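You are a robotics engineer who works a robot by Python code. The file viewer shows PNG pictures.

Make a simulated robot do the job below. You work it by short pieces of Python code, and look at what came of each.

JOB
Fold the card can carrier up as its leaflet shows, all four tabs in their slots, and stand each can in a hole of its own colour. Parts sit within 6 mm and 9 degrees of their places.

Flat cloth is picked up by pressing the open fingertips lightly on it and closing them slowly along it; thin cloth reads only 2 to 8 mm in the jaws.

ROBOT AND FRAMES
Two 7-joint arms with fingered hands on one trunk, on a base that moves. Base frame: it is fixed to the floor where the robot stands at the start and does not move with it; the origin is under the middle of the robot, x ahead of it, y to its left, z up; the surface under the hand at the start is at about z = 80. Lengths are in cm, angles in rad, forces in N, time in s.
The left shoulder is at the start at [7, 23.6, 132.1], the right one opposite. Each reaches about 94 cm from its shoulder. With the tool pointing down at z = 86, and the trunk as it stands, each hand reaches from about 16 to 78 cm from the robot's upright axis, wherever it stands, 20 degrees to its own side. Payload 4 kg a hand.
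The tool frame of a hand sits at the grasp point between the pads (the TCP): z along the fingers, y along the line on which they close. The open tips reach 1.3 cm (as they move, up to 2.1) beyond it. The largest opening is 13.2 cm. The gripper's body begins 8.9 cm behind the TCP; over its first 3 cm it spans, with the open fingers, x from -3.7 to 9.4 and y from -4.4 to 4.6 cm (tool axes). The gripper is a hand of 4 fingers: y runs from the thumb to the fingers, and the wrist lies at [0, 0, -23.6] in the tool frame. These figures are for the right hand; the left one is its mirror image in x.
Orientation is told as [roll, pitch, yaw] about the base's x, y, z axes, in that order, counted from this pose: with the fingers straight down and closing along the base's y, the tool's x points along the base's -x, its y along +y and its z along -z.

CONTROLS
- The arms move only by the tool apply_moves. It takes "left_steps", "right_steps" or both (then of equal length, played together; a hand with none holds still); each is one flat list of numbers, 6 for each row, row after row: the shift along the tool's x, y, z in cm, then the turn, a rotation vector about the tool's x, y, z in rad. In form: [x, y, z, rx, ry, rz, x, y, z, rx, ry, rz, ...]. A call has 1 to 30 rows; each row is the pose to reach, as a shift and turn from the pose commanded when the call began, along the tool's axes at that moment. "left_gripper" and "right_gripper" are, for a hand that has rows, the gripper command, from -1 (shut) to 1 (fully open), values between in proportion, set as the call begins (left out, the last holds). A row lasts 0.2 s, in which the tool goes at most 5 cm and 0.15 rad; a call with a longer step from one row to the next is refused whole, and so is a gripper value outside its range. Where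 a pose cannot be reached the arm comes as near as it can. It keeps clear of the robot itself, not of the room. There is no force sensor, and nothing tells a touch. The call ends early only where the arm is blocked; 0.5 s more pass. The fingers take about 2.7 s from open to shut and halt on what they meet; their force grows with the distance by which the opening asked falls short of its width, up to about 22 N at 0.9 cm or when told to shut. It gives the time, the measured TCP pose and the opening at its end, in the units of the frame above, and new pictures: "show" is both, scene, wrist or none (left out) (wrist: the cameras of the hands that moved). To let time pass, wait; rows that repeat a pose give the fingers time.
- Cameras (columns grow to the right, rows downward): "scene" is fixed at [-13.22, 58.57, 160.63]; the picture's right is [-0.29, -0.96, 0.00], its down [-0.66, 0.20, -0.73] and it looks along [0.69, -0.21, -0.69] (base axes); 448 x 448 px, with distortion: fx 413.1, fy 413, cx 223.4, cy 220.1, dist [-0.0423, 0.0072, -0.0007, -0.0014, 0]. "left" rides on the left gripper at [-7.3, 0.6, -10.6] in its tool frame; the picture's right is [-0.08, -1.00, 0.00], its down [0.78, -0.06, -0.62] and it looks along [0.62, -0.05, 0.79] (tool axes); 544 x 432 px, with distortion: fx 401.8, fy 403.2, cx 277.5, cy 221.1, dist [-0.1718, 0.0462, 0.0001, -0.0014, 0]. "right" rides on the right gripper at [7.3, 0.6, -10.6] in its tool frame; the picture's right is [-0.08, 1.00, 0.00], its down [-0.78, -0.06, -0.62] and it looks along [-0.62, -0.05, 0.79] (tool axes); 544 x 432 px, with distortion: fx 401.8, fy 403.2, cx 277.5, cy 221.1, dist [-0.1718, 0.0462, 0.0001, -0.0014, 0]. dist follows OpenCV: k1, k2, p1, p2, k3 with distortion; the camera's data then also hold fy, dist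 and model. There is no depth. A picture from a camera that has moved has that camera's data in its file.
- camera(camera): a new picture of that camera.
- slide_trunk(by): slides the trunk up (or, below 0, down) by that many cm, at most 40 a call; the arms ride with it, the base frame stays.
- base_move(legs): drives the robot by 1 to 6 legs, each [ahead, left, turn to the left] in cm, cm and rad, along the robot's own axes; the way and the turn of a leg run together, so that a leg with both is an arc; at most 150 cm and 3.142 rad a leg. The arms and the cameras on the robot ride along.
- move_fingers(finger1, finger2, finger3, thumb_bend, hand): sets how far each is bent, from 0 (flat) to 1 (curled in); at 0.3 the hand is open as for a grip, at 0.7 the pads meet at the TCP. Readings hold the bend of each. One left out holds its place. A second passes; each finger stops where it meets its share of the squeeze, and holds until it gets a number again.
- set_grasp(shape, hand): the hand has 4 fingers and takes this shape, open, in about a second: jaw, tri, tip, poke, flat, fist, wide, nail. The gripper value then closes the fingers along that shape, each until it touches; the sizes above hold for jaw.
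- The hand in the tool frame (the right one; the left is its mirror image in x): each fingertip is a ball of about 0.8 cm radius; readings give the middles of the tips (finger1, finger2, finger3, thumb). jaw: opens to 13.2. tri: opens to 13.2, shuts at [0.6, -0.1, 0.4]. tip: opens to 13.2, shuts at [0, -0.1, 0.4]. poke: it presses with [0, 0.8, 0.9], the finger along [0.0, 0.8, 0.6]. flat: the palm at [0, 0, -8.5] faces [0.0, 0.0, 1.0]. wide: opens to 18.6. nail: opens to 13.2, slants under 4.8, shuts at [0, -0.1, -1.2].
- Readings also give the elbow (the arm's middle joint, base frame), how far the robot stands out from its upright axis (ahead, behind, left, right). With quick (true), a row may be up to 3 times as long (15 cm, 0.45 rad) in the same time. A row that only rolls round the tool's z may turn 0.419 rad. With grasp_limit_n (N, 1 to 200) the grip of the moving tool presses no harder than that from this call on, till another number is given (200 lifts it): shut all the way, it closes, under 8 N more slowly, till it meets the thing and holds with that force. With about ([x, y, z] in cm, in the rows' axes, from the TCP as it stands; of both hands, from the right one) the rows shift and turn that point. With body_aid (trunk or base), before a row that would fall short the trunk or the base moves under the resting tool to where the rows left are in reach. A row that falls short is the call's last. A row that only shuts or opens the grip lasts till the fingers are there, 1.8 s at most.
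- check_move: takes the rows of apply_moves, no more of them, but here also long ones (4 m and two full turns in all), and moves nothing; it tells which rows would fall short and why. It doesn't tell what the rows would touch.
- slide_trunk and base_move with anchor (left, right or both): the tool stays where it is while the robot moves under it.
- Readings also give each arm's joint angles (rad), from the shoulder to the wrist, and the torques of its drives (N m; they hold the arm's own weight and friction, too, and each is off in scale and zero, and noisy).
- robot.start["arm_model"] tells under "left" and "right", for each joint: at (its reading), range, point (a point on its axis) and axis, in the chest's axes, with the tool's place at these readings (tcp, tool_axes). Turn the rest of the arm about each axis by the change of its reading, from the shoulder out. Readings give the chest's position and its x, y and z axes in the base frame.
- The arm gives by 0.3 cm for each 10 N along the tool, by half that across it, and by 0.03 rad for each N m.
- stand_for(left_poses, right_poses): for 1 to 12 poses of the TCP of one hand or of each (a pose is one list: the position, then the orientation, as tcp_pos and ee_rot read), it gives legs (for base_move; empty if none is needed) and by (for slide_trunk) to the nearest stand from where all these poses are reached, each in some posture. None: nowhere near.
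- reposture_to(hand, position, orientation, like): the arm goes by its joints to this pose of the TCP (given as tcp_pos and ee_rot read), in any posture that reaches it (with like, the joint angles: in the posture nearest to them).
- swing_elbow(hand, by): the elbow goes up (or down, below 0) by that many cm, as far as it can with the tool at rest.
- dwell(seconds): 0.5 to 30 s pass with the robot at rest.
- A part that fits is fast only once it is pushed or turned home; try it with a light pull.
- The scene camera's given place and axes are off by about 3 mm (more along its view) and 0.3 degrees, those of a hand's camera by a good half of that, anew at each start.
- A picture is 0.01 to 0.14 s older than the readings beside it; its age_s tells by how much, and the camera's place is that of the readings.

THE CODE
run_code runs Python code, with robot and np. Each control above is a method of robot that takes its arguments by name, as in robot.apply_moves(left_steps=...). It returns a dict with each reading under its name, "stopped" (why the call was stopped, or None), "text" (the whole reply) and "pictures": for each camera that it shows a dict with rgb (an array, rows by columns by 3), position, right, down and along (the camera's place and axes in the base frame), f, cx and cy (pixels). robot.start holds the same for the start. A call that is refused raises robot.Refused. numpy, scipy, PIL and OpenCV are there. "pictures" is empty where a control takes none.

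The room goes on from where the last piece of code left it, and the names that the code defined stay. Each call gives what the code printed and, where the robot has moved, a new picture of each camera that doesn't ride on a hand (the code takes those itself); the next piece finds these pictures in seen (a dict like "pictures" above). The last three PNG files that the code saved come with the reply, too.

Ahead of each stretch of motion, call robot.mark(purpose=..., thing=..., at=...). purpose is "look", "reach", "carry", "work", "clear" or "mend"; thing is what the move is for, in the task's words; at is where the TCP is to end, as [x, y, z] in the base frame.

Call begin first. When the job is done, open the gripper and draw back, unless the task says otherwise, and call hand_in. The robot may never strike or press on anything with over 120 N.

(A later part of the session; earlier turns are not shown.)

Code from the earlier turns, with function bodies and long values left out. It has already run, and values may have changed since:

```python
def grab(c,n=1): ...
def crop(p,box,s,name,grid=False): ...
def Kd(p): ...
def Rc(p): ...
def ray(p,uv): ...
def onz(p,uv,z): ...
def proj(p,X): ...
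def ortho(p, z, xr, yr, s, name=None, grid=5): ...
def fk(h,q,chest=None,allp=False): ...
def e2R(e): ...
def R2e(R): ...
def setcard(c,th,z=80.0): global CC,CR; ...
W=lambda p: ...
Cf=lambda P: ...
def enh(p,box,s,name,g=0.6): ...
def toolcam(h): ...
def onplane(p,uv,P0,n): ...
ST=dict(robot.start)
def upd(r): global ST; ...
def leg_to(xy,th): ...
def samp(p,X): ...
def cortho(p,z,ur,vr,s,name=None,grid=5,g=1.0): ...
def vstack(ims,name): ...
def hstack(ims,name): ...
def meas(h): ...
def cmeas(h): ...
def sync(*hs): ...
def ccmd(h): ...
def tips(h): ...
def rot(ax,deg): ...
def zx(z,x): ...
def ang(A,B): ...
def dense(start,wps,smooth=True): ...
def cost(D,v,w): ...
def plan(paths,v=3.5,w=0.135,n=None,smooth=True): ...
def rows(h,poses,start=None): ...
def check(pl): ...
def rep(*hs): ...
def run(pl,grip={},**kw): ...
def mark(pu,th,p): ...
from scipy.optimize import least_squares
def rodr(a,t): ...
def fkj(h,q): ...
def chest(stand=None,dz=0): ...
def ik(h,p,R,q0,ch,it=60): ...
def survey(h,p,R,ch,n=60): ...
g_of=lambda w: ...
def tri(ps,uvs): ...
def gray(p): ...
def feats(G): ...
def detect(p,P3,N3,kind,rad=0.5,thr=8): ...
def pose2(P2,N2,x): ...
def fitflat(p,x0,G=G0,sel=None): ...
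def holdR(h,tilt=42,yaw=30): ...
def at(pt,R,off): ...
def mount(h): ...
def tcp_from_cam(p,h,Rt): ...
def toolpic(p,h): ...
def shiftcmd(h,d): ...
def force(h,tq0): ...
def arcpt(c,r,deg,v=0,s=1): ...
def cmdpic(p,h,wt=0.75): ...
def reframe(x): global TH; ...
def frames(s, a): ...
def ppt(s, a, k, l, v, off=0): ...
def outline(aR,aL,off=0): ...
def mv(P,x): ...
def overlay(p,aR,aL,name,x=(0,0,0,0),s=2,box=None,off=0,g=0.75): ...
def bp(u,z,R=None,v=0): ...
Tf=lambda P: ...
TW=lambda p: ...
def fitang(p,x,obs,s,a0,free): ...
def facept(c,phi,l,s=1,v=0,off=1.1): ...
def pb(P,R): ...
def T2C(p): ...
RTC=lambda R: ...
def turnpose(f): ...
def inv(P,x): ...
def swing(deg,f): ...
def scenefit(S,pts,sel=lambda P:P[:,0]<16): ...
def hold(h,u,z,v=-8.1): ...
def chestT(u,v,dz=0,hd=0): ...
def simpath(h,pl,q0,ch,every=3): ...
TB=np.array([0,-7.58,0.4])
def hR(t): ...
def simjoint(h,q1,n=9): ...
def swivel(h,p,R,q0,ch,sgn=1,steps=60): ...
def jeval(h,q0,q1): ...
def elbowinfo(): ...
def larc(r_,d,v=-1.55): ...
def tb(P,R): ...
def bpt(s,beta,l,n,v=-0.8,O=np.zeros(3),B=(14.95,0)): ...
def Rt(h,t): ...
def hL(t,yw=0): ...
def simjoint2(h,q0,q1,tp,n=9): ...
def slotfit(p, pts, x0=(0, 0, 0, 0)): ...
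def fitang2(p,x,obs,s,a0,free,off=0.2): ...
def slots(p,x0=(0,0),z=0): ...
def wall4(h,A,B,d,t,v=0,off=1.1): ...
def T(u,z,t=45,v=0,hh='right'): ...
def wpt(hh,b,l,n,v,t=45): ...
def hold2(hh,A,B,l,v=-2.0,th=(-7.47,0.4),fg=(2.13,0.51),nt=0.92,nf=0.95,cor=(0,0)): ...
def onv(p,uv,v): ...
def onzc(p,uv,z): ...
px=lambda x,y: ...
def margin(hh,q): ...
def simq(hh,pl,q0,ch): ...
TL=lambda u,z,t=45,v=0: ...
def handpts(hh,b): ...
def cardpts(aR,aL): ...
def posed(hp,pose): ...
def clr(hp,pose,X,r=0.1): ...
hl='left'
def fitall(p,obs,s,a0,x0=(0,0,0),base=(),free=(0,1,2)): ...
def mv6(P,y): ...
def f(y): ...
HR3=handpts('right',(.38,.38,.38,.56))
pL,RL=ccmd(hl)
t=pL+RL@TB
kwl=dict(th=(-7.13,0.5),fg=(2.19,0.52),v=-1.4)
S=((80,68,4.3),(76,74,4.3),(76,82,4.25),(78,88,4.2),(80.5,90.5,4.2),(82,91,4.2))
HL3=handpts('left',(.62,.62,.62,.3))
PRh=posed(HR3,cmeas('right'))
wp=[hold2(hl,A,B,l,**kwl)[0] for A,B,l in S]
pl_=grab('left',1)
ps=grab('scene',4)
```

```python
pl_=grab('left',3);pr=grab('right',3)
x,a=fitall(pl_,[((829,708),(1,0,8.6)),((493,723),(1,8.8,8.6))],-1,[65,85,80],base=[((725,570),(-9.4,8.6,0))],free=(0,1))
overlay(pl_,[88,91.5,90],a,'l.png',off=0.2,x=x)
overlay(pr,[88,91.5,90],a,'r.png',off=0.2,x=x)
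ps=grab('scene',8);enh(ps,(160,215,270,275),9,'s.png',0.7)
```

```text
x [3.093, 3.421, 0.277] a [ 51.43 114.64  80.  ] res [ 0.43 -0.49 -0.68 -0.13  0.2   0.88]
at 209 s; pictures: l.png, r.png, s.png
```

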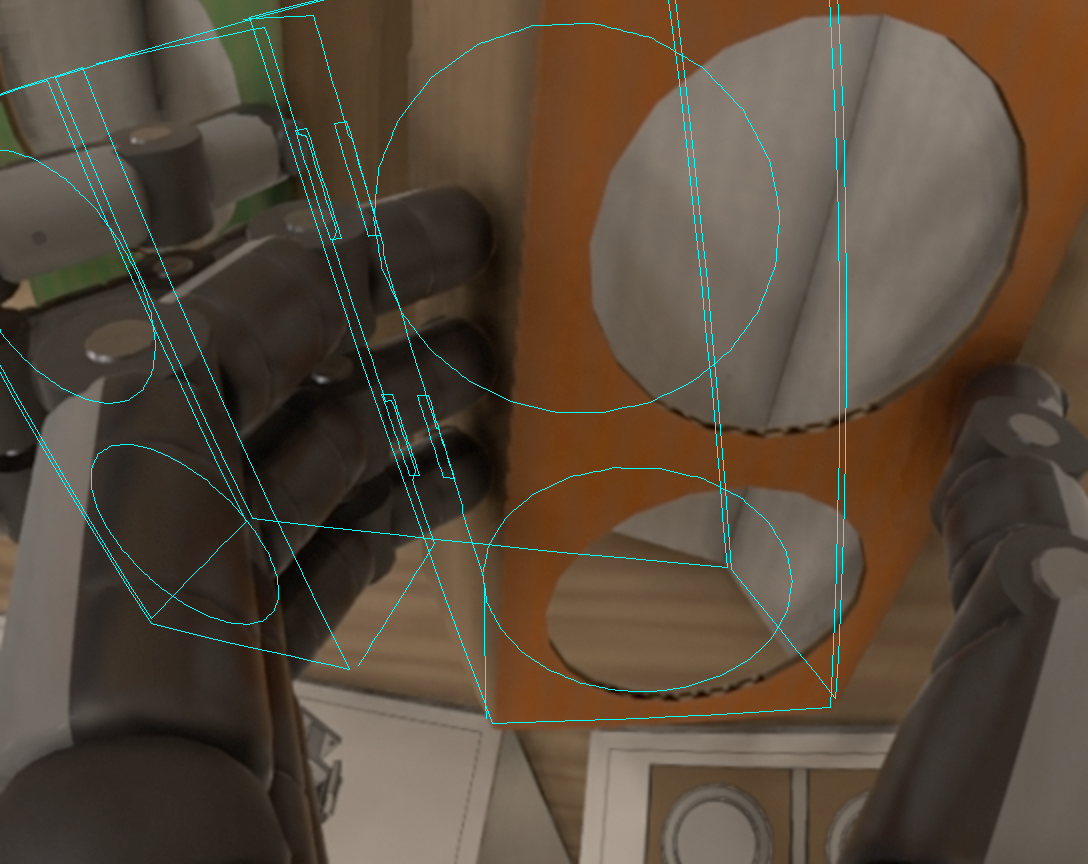

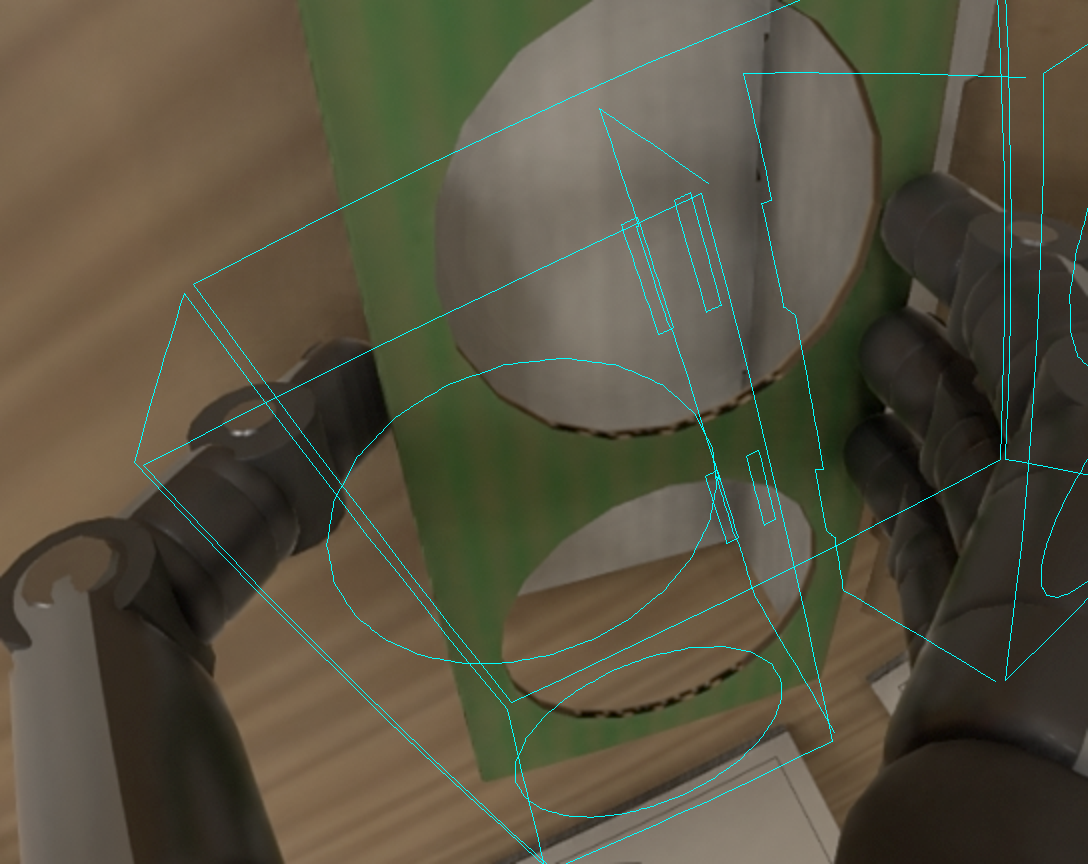

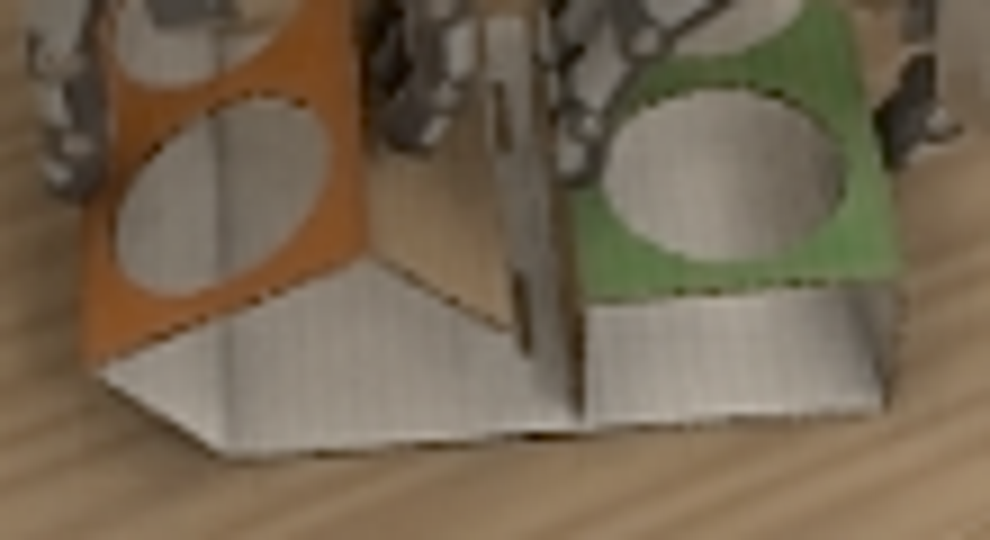

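```python
sp=lambda x,y:np.array([160+x/9-.5,215+y/9-.5])
sB=[((228,457),(-9.4,-8.6,0)),((884,412),(9.4,-8.6,0)),((580,420),(.65,-8.4,0)),((582,303),(.7,-8.6,5.55)),((897,280),(9.6,-8.6,5.6)),((527,357),(-.65,-5.65,0))]
sO=[((97,370),(1,0,-8.6)),((367,257),(1,8.8,-8.6)),((510,332),(2,5.33,-8.33))]
oL=[((829,708),(1,0,8.6)),((493,723),(1,8.8,8.6)),((1026,160),(1,0.95,-4.1)),((590,255),(1,7.85,-4.1))]
bL=[((725,570),(-9.4,8.6,0)),((881,17),None)]
def f(y):
    x=(y[0],y[1],y[2],0);a=y[3:6];off=np.r_[y[6:8],0]
    r=[(proj(ps,W(mv(np.array(m,float),x)+off))[0]-sp(*uv))*4 for uv,m in sB]+[(proj(ps,W(mv(ppt(-1,a,*m,0.1),x)+off))[0]-sp(*uv))*4 for uv,m in sO]
    r+=[(proj(pl_,W(mv(ppt(-1,a,*m,0.2),x)))[0]-(np.array(uv)/2-.25))*([1,1] if i<2 else [1,.1]) for i,(uv,m) in enumerate(oL)]
    r+=[proj(pl_,W(mv(np.array(bL[0][1]),x)))[0]-(np.array(bL[0][0])/2-.25)]
    return np.concatenate(r)
o=least_squares(f,[0,0,0,60,90,85,.7,.5]);y=o.x;print(np.round(y,3).tolist(),o.fun)
x=(*y[:3],0);a=y[3:6]
overlay(pl_,[88,91.5,90],a,'l.png',off=0.2,x=x)
overlay(pr,[88,91.5,90],a,'r.png',off=0.2,x=x,s=1.5)
print([ppt(-1,a,*m,0.1) for m in((1,0,0),(1,8.8,0),(2,5.63,0))],inv(tips(hl),x))
```

```text
[1.096, -0.133, -0.013, 48.834, 107.278, 69.851, 0.095, 0.875] [-0.42  0.01  0.59 -0.72  0.15  3.01  0.47 -1.51  3.24 -1.66 -0.06  0.48 -6.66 -2.07  1.49 -0.23  1.22  1.62  2.57  3.39 -1.98  1.85 -1.71  4.75
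  0.86 -1.86  0.33 -5.72]
[array([-13.09,   0.  ,   4.27]), array([-5.05,  0.  ,  7.83]), array([-1.02,  0.  ,  3.76])] [[ -3.65  -3.39   8.01]
 [ -3.76  -1.02   8.11]
 [ -3.75   1.18   8.06]
 [-13.16  -1.27   4.96]]
at 209 s; pictures: l.png, r.png
```

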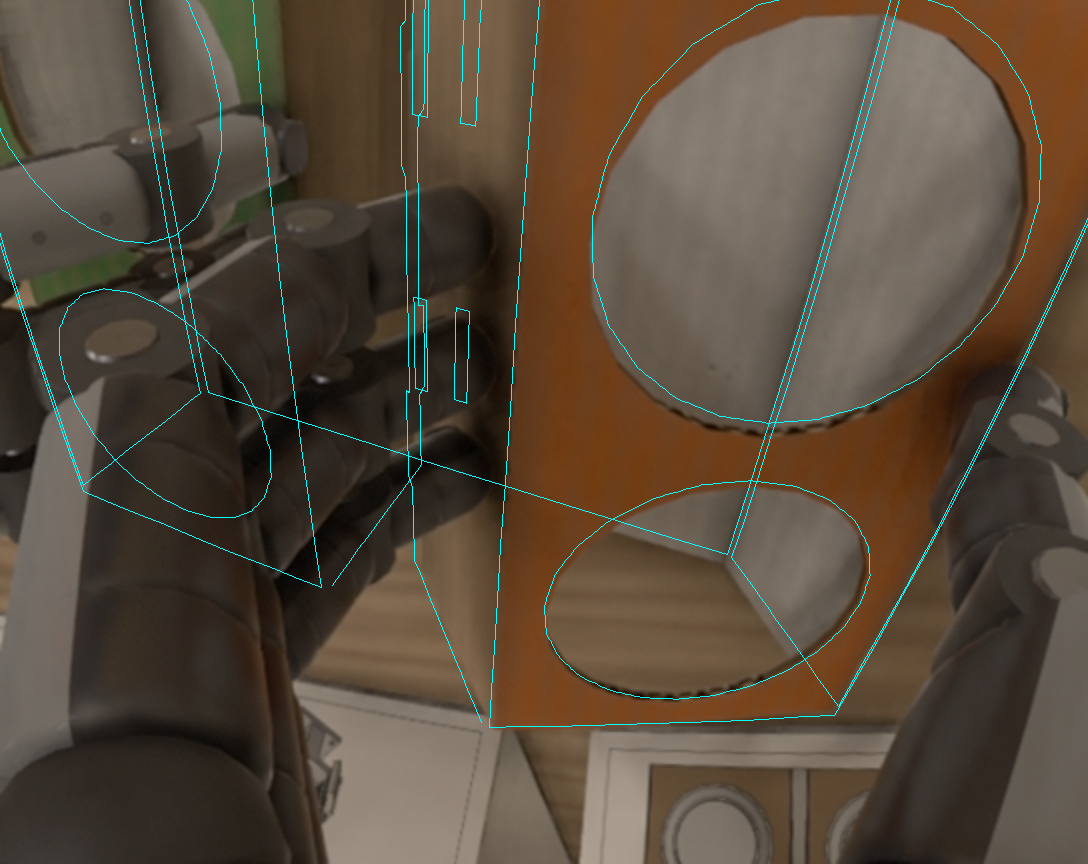

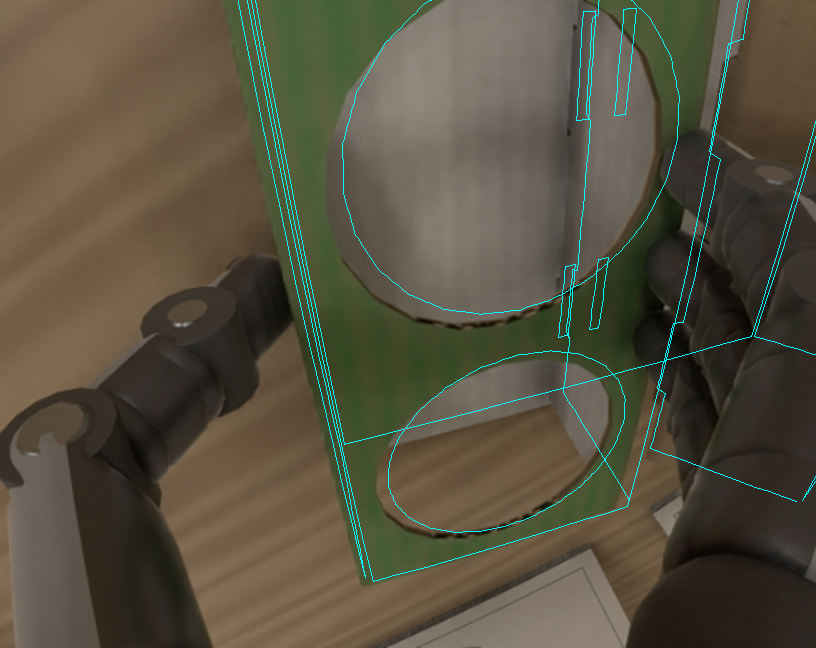

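```python
wp=[TL(11.9,4.7,25,-1.4),TL(12.6,5.2,31,-1.4),TL(13.4,5.4,38,-1.4),TL(14.4,5.0,44,-1.4),TL(14.9,4.2,46,-1.4)]
mark('mend','left end flap',wp[-1][0])
run(plan({hl:wp},n=9),{hl:1.0});print(ST['left_bend'],tips(hl));rep('right');print(tips('right'))
ps=grab('scene',8);enh(ps,(160,195,270,275),9,'s.png',0.7)
pl_=grab('left',2);overlay(pl_,[88,91.5,90],[50,72,70],'l.png',off=0.2)
```

```text
left tcp [-9.93 -1.4   9.82] err [-0.01  0.   -0.11] rerr [-0.17  0.05 -0.27] elbow [-15.58 -25.31  48.51] w 13.2 q [1.527, 0.391, -2.3, 0.909, -0.817, 1.19, 0.134]
   tips(tool) [[-2.31, 7.51, 0.59], [-0.03, 7.43, 0.53], [2.26, 7.4, 0.56], [-0.08, -7.63, 0.37]] tq [22.56, 0.91, 5.53, -2.62, 0.12, 0.75, 0.08]
[0.29, 0.3, 0.3, 0.28] [[ -4.3   -3.72  14.81]
 [ -4.39  -1.44  14.79]
 [ -4.37   0.85  14.74]
 [-14.97  -1.47   4.08]]
right tcp [ 7.4  -1.38  5.18] err [-0.25  0.02  0.4 ] rerr [-0.23  1.18 -0.18] elbow [37.17 12.83 47.9 ] w 8.21 q [1.484, 0.283, -2.002, 1.806, -0.902, -0.316, 2.054]
   tips(tool) [[2.27, 6.11, 0.39], [-0.01, 6.12, 0.49], [-2.31, 6.3, 0.41], [0.02, -3.32, 0.21]] tq [15.61, 1.83, 3.46, 1.91, -1.02, 0.76, 0.0]
[[ 1.4  -3.62  6.41]
 [ 1.37 -1.34  6.31]
 [ 1.22  0.96  6.43]
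 [10.55 -1.41  4.11]]
at 211 s; pictures: scene, s.png, l.png
```

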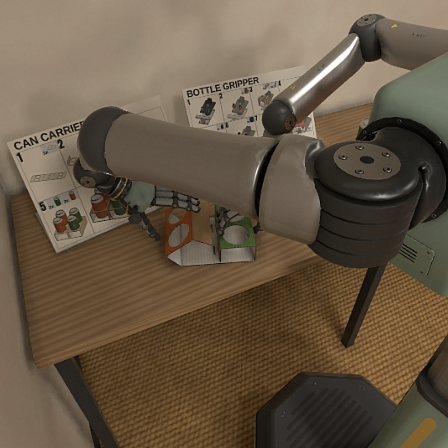

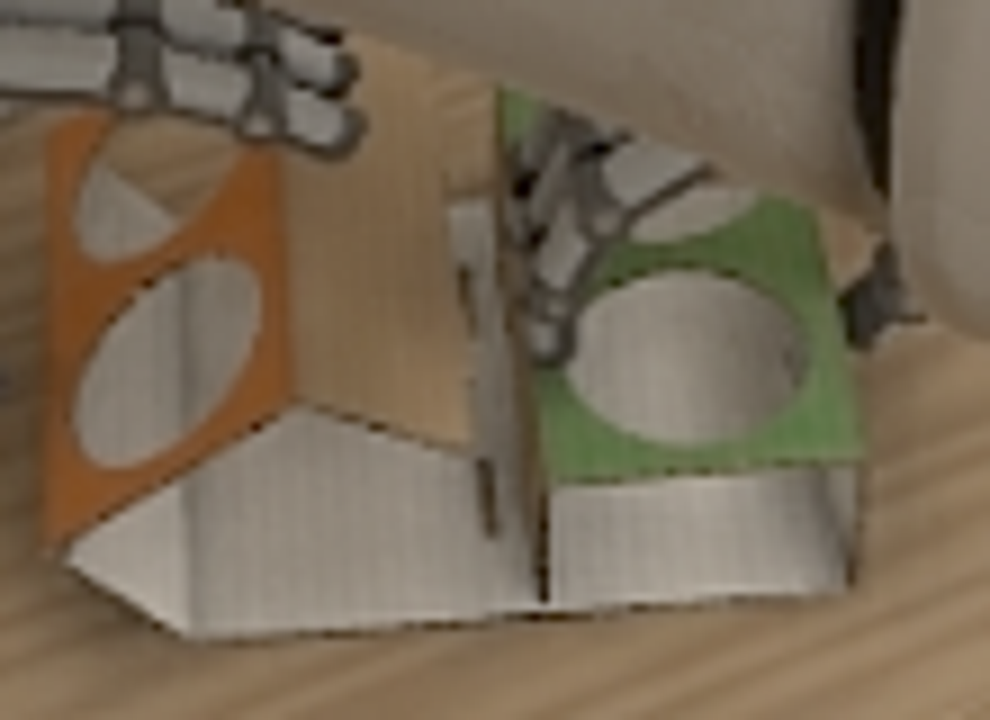

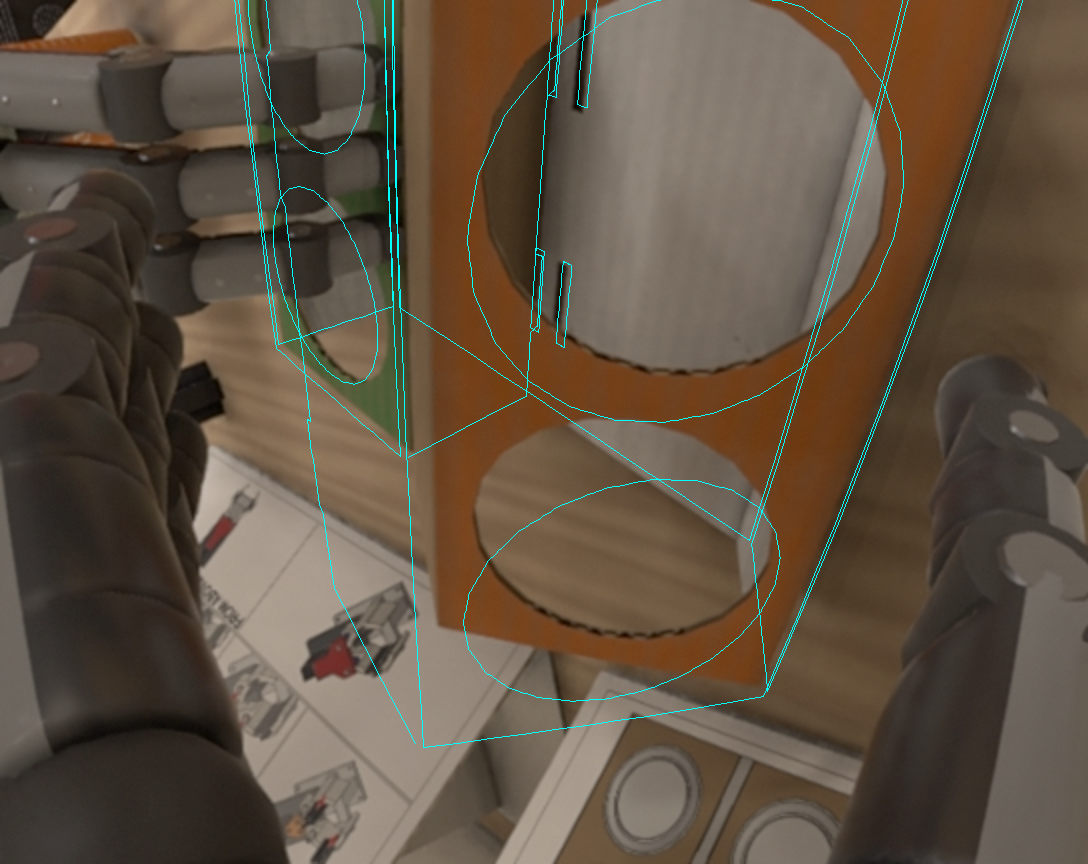

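```python
def fit2(ps,sp,sB,sO,p,oL,bL,a0,ws=4):
    def f(y):
        x=(y[0],y[1],y[2],0);a=y[3:6];off=np.r_[y[6:8],0]
        r=[(proj(ps,W(mv(np.array(m,float),x)+off))[0]-sp(*uv))*ws for uv,m in sB]+[(proj(ps,W(mv(ppt(-1,a,*m,0.1),x)+off))[0]-sp(*uv))*ws for uv,m in sO]
        r+=[(proj(p,W(mv(ppt(-1,a,*m,0.2),x)))[0]-(np.array(uv)/2-.25))*w for uv,m,w in oL]
        r+=[proj(p,W(mv(np.array(m,float),x)))[0]-(np.array(uv)/2-.25) for uv,m in bL]
        return np.concatenate(r)
    o=least_squares(f,[0,0,0,*a0,.1,.8]);y=o.x;print(np.round(y,3).tolist(),o.fun);return (*y[:3],0),y[3:6],y[6:8]
sp=lambda x,y:np.array([160+x/9-.5,195+y/9-.5])
sB=[((188,637),(-9.4,-8.6,0)),((850,592),(9.4,-8.6,0)),((546,602),(.65,-8.4,0)),((550,485),(.7,-8.6,5.55)),((865,460),(9.6,-8.6,5.6)),((492,537),(-.65,-5.65,0))]
sO=[((60,560),(1,0,-8.6)),((300,403),(1,8.8,-8.6)),((470,446),(2,5.33,-8.33))]
oL=[((766,686),(1,0,8.6),1),((440,625),(1,8.8,8.6),1),((886,170),(1,0.95,-4.1),np.array([1,.1])),((483,180),(1,7.85,-4.1),np.array([1,.1]))]
x,a,so=fit2(ps,sp,sB,sO,pl_,oL,[((578,110),(-.65,-2.55,0)),((564,262),(-.65,2.55,0))],[47,90,70])
overlay(pl_,[88,91.5,90],a,'l.png',off=0.2,x=x)
print([ppt(-1,a,*m,0.1) for m in((1,0,0),(1,8.8,0),(2,5.63,0))])
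```

```text
[0.14, -0.052, 0.002, 48.073, 96.607, 64.768, -0.028, 0.851] [ 2.49  2.27  0.71 -1.9   0.43  2.52 -0.67 -2.01  1.89 -2.88  0.29  1.14 -6.71 -2.81 -1.12  0.75  2.86  2.04 -1.05  3.13 -0.92  2.25 -0.44  2.62
 -0.54 -1.01  0.16 -3.61  0.2  -0.95]
[array([-13.17,   0.  ,   4.21]), array([-5.99,  0.  ,  9.3 ]), array([-0.98,  0.  ,  6.54])]
at 211 s; pictures: l.png
```

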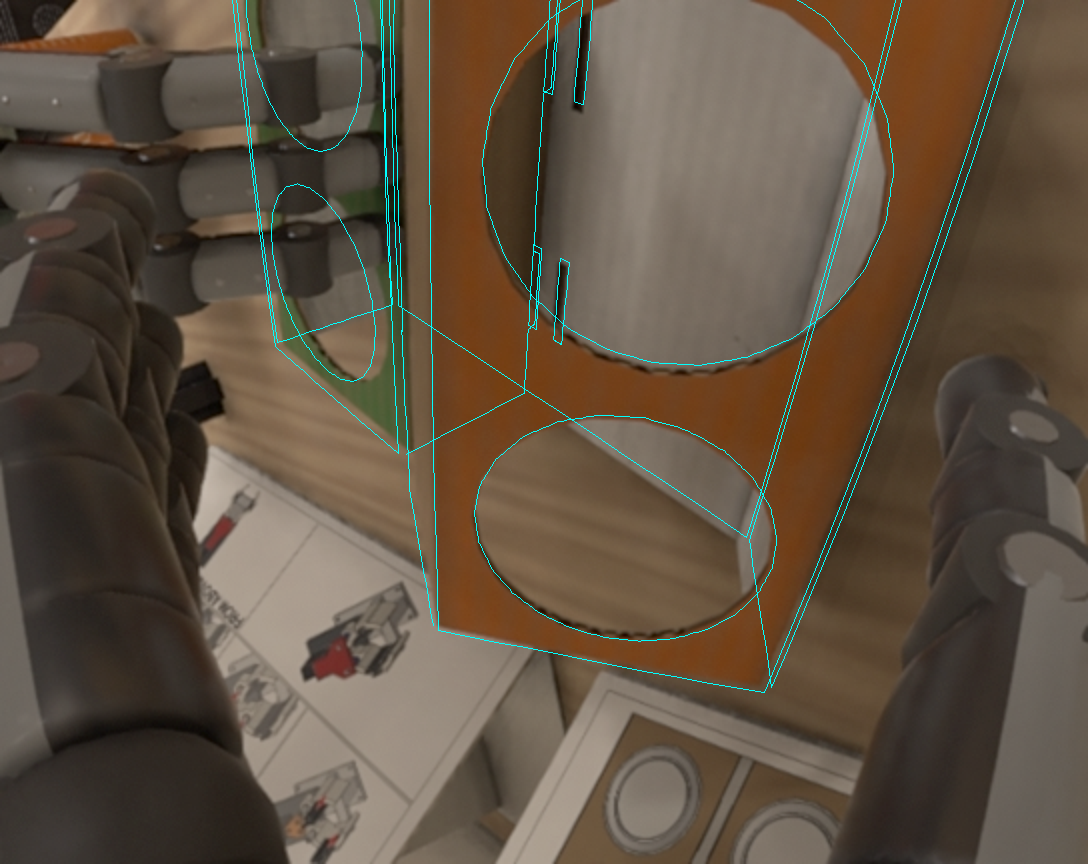

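```python
reframe([x[0],x[1],x[2],0])
mark('mend','left end flap',TL(12.85,2.7,22,-1.4)[0])
upd(robot.move_fingers(finger1=0.455,finger2=0.455,finger3=0.455,hand='left'));print(ST['left_bend'],ST['left_fingertips'])
wp=[TL(14.4,3.2,42,-1.4),TL(13.4,2.5,34,-1.4),TL(12.85,2.7,27,-1.4),TL(12.8,2.75,22.5,-1.4)]
run(plan({hl:wp},v=1.8,w=0.1));print(tips(hl))
pa=grab('scene',4)
upd(robot.move_fingers(finger1=0.66,finger2=0.66,finger3=0.66,hand='left'));print(ST['left_bend'],tips(hl))
pl_=grab('left',1);ps=grab('scene',6)
hstack([enh(p,(160,205,235,275),7,'s.png',0.7) for p in(pa,ps)],'s.png')
pl_=grab('left',1);overlay(pl_,[88,91.5,90],[50,95,115],'l.png',off=0.2)
```

```text
[0.41, 0.43, 0.44, 0.3] [[-2.35, 5.67, 0.71], [-0.07, 5.28, 0.64], [2.34, 5.09, 0.64], [-0.08, -7.63, 0.37]]
left tcp [-6.05 -1.44  6.16] err [-0.1  -0.04  0.14] rerr [0.17 0.73 0.06] elbow [-17.07 -27.16  50.31] w 11.63 q [1.576, 0.466, -2.143, 1.368, -0.874, 0.468, 0.367]
   tips(tool) [[-2.29, 4.96, 0.54], [0.01, 4.91, 0.48], [2.26, 4.95, 0.52], [0.03, -7.93, 0.27]] tq [18.43, -1.66, 7.62, 0.79, 0.86, 1.16, 0.0]
[[ -1.24  -3.73   7.49]
 [ -1.31  -1.43   7.54]
 [ -1.26   0.82   7.52]
 [-13.31  -1.41   2.97]]
[0.55, 0.55, 0.57, 0.32] [[ -2.76  -3.66   6.83]
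 [ -2.82  -1.33   6.6 ]
 [ -3.09   0.87   6.59]
 [-13.52  -1.26   3.14]]
at 217 s; pictures: scene, s.png, l.png
```

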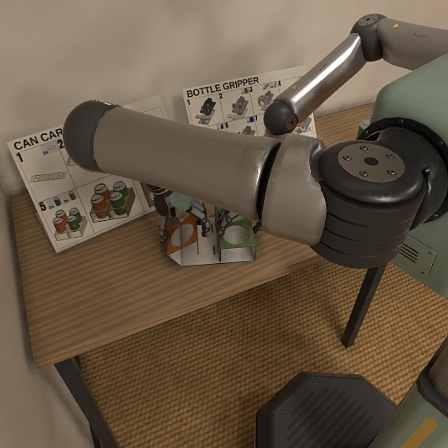

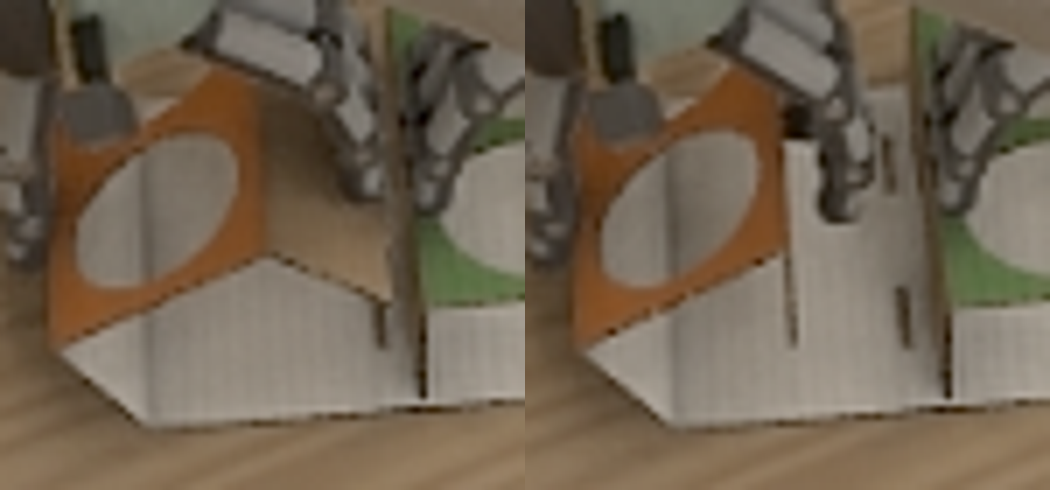

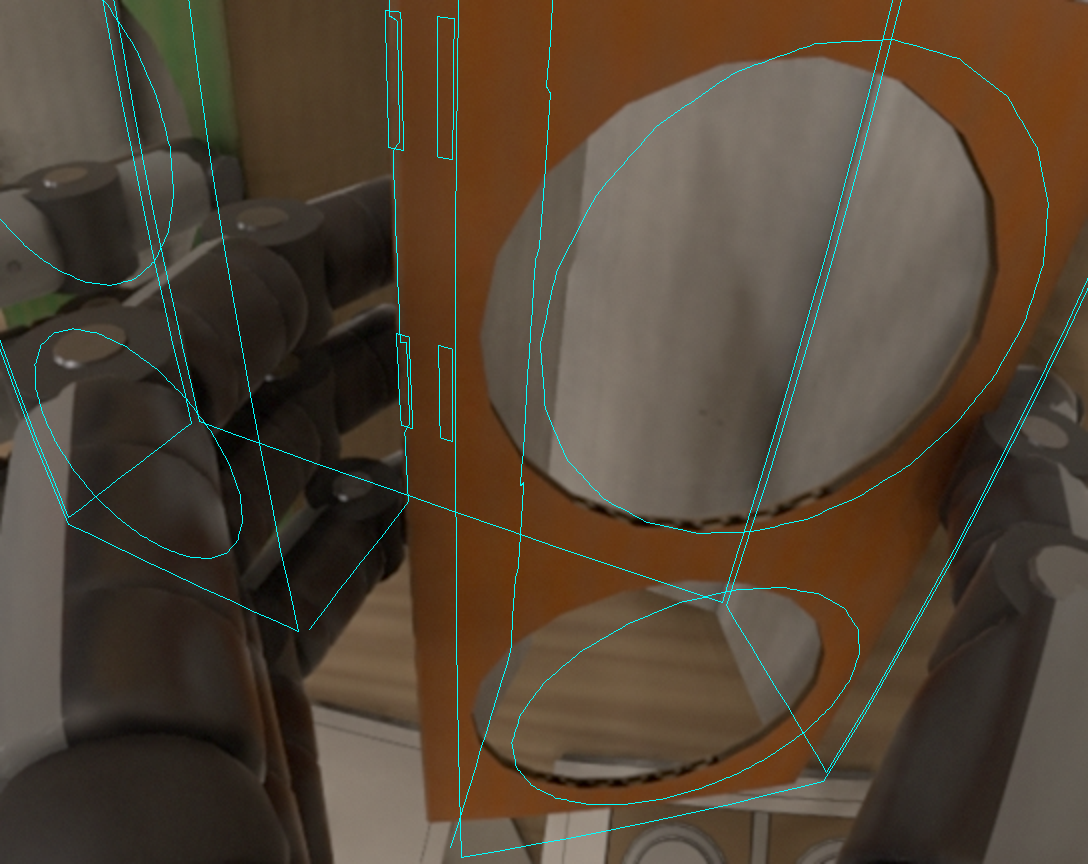

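```python
pl_=grab('left',2);ps=grab('scene',8)
enh(ps,(160,215,270,275),9,'s.png',0.7);enh(pl_,(0,0,544,432),2,'l.png',0.75)
sp=lambda x,y:np.array([160+(x-525)/7-.5,205+y/7-.5])
x,a,so=fit2(ps,sp,[((672,426),(-9.4,-8.6,0)),((947,398),(.65,-8.4,0)),((907,349),(-.65,-5.65,0))],[((580,347),(1,0,-8.6)),((782,250),(1,8.8,-8.6)),((793,346),(2,5.33,-8.33))],pl_,[((795,782),(1,0,8.6),1),((428,821),(1,8.8,8.6),1),((996,240),(1,0.95,-4.1),np.array([1,.1])),((481,335),(1,7.85,-4.1),np.array([1,.1])),((572,272),(2,5.63,-2.75),1)],[((720,606),(-9.4,8.6,0))],[55,97,112])
```

```text
[-0.053, 0.212, -0.009, 55.98, 94.739, 122.921, 0.057, 0.7] [ 1.17  0.22  1.1   2.06  0.23 -0.36 -3.08 -0.27  3.14 -2.1  -2.58  0.21  0.87  5.72  0.64  4.35 -4.73  5.1   2.42 -0.04  0.7  -8.54 -1.52  3.64]
at 217 s; pictures: s.png, l.png
```

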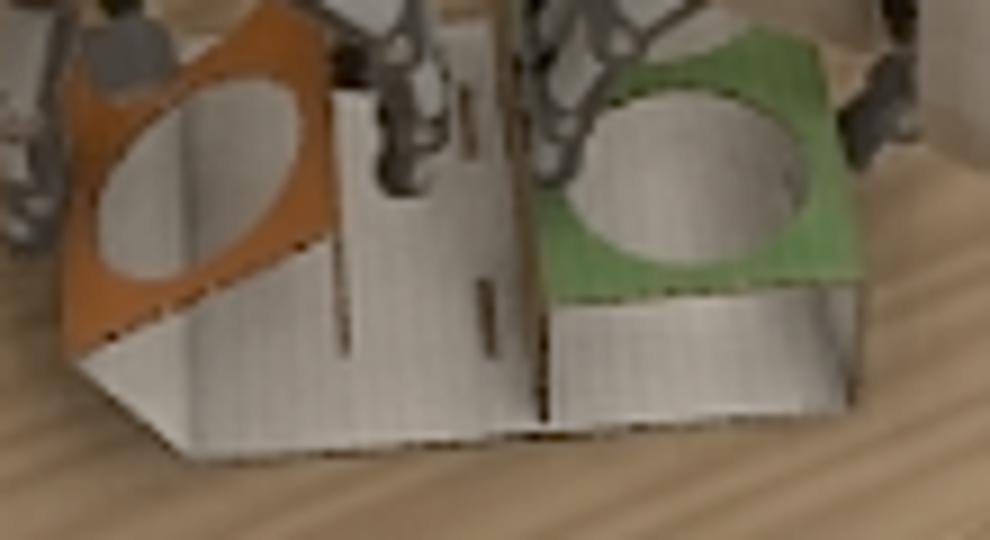

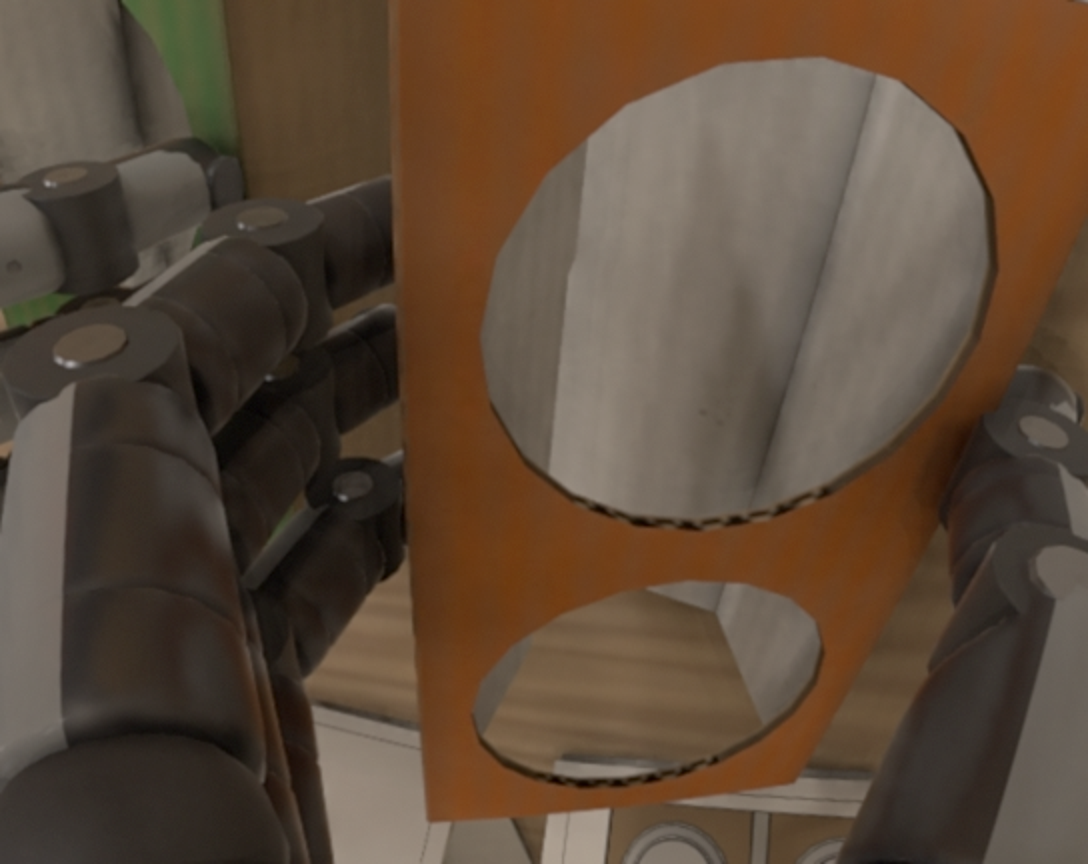

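```python
upd(robot.move_fingers(finger1=0.47,finger2=0.47,finger3=0.47,hand='left'));print(ST['left_bend'],tips(hl))
import time;time.sleep(1.0)
pl_=grab('left',2);ps=grab('scene',8)
enh(ps,(160,215,270,275),9,'s.png',0.7);enh(pl_,(0,0,544,432),2,'l.png',0.75)
```

```text
[0.47, 0.47, 0.47, 0.31] [[ -1.51  -3.84   7.27]
 [ -1.53  -1.47   7.3 ]
 [ -1.62   0.84   7.25]
 [-13.65  -1.51   2.96]]
at 218 s; pictures: scene, s.png, l.png
```

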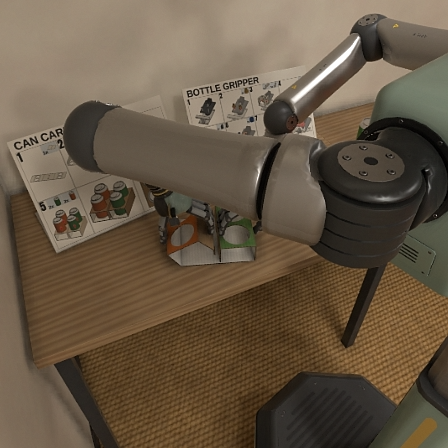

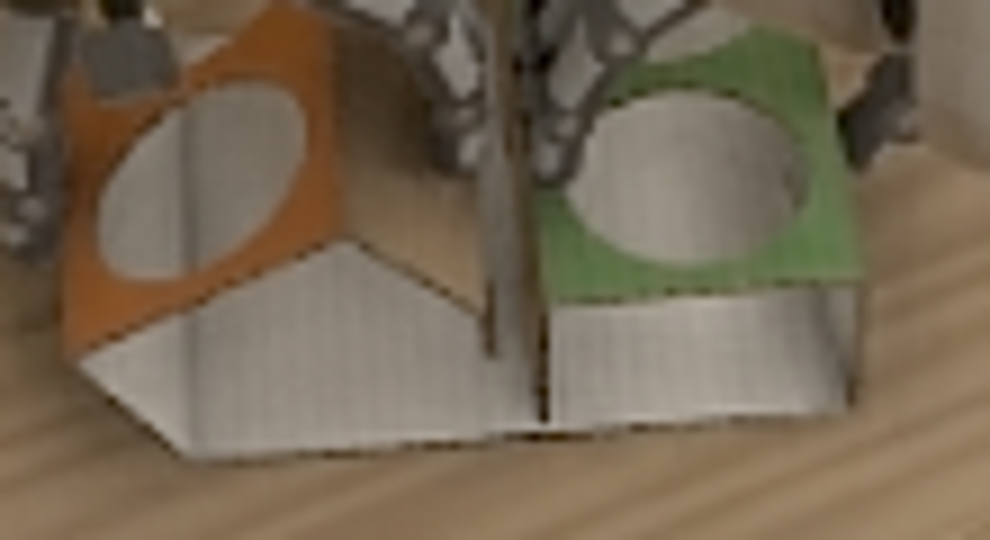

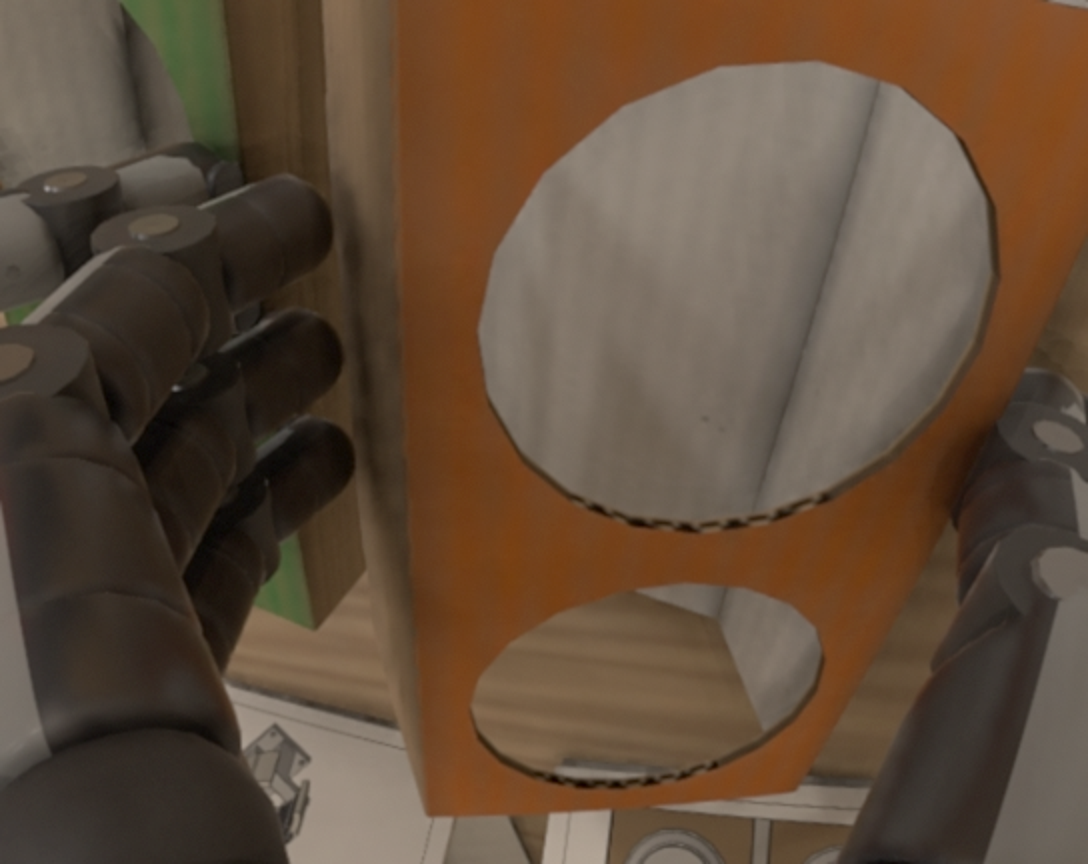

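```python
sp=lambda x,y:np.array([160+x/9-.5,215+y/9-.5])
sB=[((190,458),(-9.4,-8.6,0)),((850,410),(9.4,-8.6,0)),((545,421),(.65,-8.4,0)),((550,304),(.7,-8.6,5.55)),((863,281),(9.6,-8.6,5.6)),((492,357),(-.65,-5.65,0))]
x,a,so=fit2(ps,sp,sB,[((76,360),(1,0,-8.6)),((345,240),(1,8.8,-8.6)),((479,316),(2,5.33,-8.33))],pl_,[((796,790),(1,0,8.6),1),((428,816),(1,8.8,8.6),1),((999,245),(1,0.95,-4.1),np.array([1,.1])),((479,330),(1,7.85,-4.1),np.array([1,.1]))],[((722,616),(-9.4,8.6,0))],[55,97,80])
overlay(pl_,[88,91.5,90],a,'l.png',off=0.2,x=x)
overlay(ps,[88,91.5,90],a,'s.png',off=0.1,x=(x[0]+so[0],x[1]+so[1],x[2],0),s=9,box=(160,215,270,275))
print([ppt(-1,a,*m,0.1) for m in((1,0,0),(1,8.8,0),(2,5.63,0))])
o_,th=frames(1,a)[2];t=inv(tips(hl),x)[1];dd=np.array([-t[0],t[2]])-o_;print(dd@[np.cos(th),np.sin(th)],dd@[np.sin(th),-np.cos(th)])
```

```text
[-0.105, -0.198, -0.008, 56.64, 95.998, 76.85, 0.11, 1.04] [ 0.99  1.08  0.34  0.02  0.34  3.18 -1.25 -1.34  2.4  -2.27  0.09  1.2  -4.34 -1.4   0.39 -2.67  1.12  1.64  2.26  2.4  -1.97  0.17 -0.83  3.84
  0.42 -1.64  0.04 -2.43]
[array([-12.5 ,   0.  ,   4.72]), array([-4.68,  0.  ,  8.77]), array([-0.9 ,  0.  ,  4.46])]
3.1431007621805658 1.5509783861716493
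at 218 s; pictures: l.png, s.png
```

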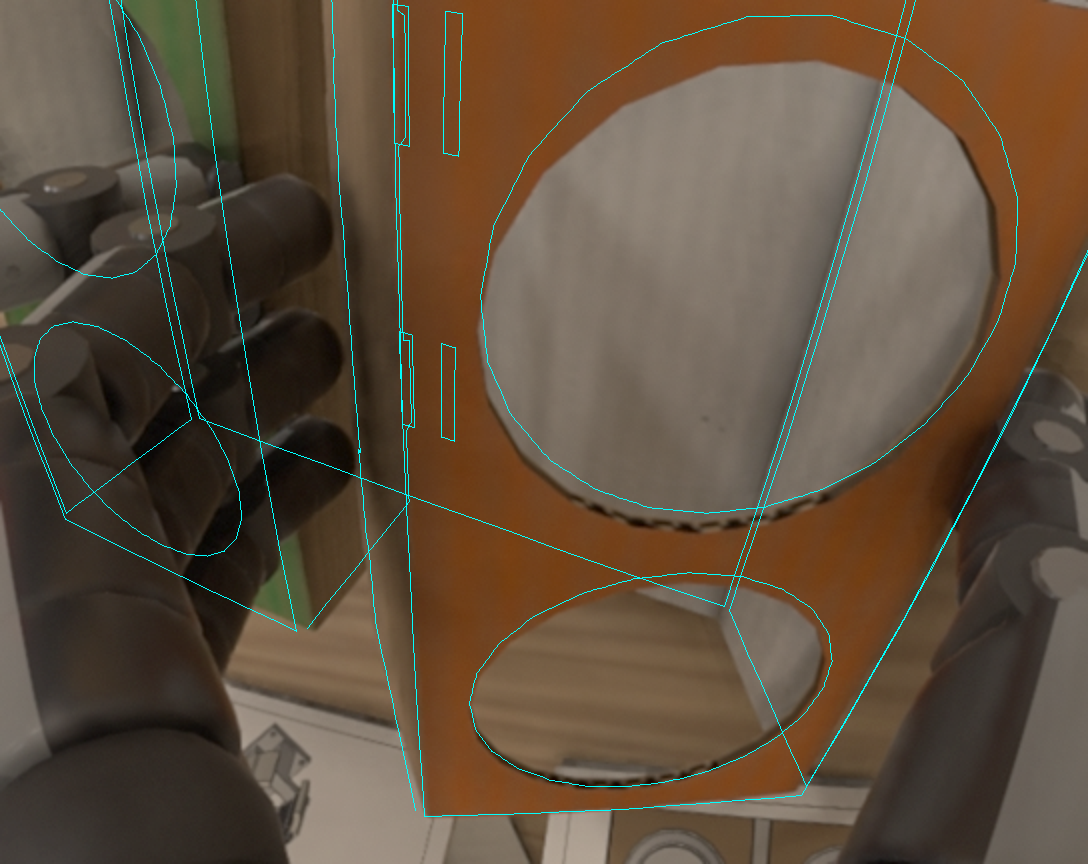

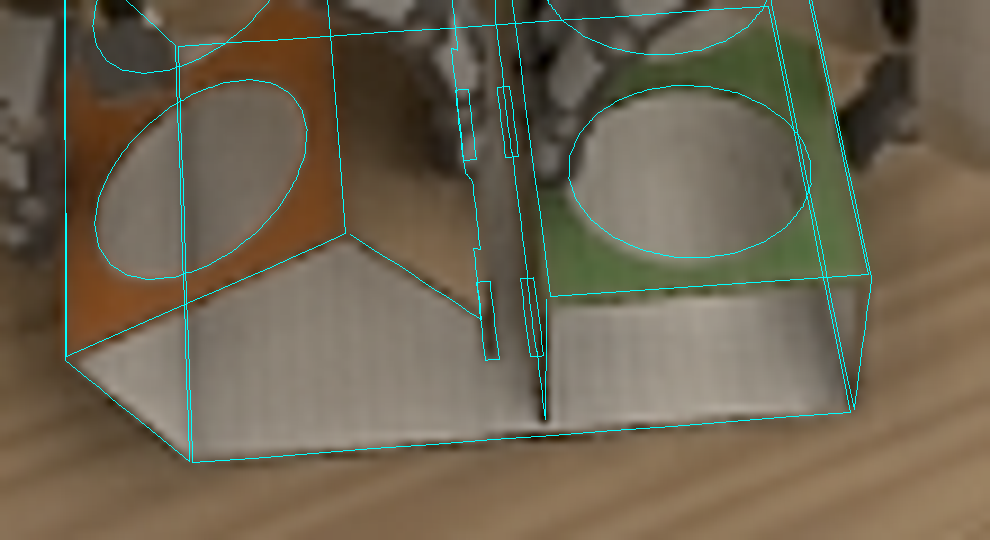

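```python
run({hl:[TL(12.8,2.75,t,-1.4) for t in(20.5,18,16)]})
upd(robot.move_fingers(finger1=0.665,finger2=0.665,finger3=0.665,hand='left'));print(ST['left_bend'],tips(hl))
upd(robot.dwell(seconds=0.5));print(ST['left_bend'],tips(hl))
pl_=grab('left',1);ps=grab('scene',8)
enh(ps,(160,215,270,275),9,'s.png',0.7);enh(pl_,(0,0,544,432),2,'l.png',0.75)
```

```text
left tcp [-5.7  -1.41  5.25] err [-0.07 -0.01  0.03] rerr [-0.34  0.19 -0.17] elbow [-16.91 -25.85  50.55] w 11.64 q [1.585, 0.436, -2.152, 1.421, -0.892, 0.347, 0.422]
   tips(tool) [[-2.35, 4.59, 0.5], [0.02, 4.58, 0.46], [2.34, 4.5, 0.64], [-0.03, -8.28, -0.08]] tq [19.54, -1.09, 7.28, 0.83, 0.51, 0.83, 0.05]
[0.61, 0.6, 0.55, 0.31] [[ -3.27  -3.82   5.33]
 [ -3.18  -1.51   5.19]
 [ -2.46   0.77   5.4 ]
 [-13.85  -1.44   3.02]]
[0.69, 0.69, 0.55, 0.31] [[ -4.42  -3.78   5.33]
 [ -4.51  -1.48   5.27]
 [ -2.45   0.78   5.4 ]
 [-13.82  -1.43   2.99]]
at 222 s; pictures: scene, s.png, l.png
```

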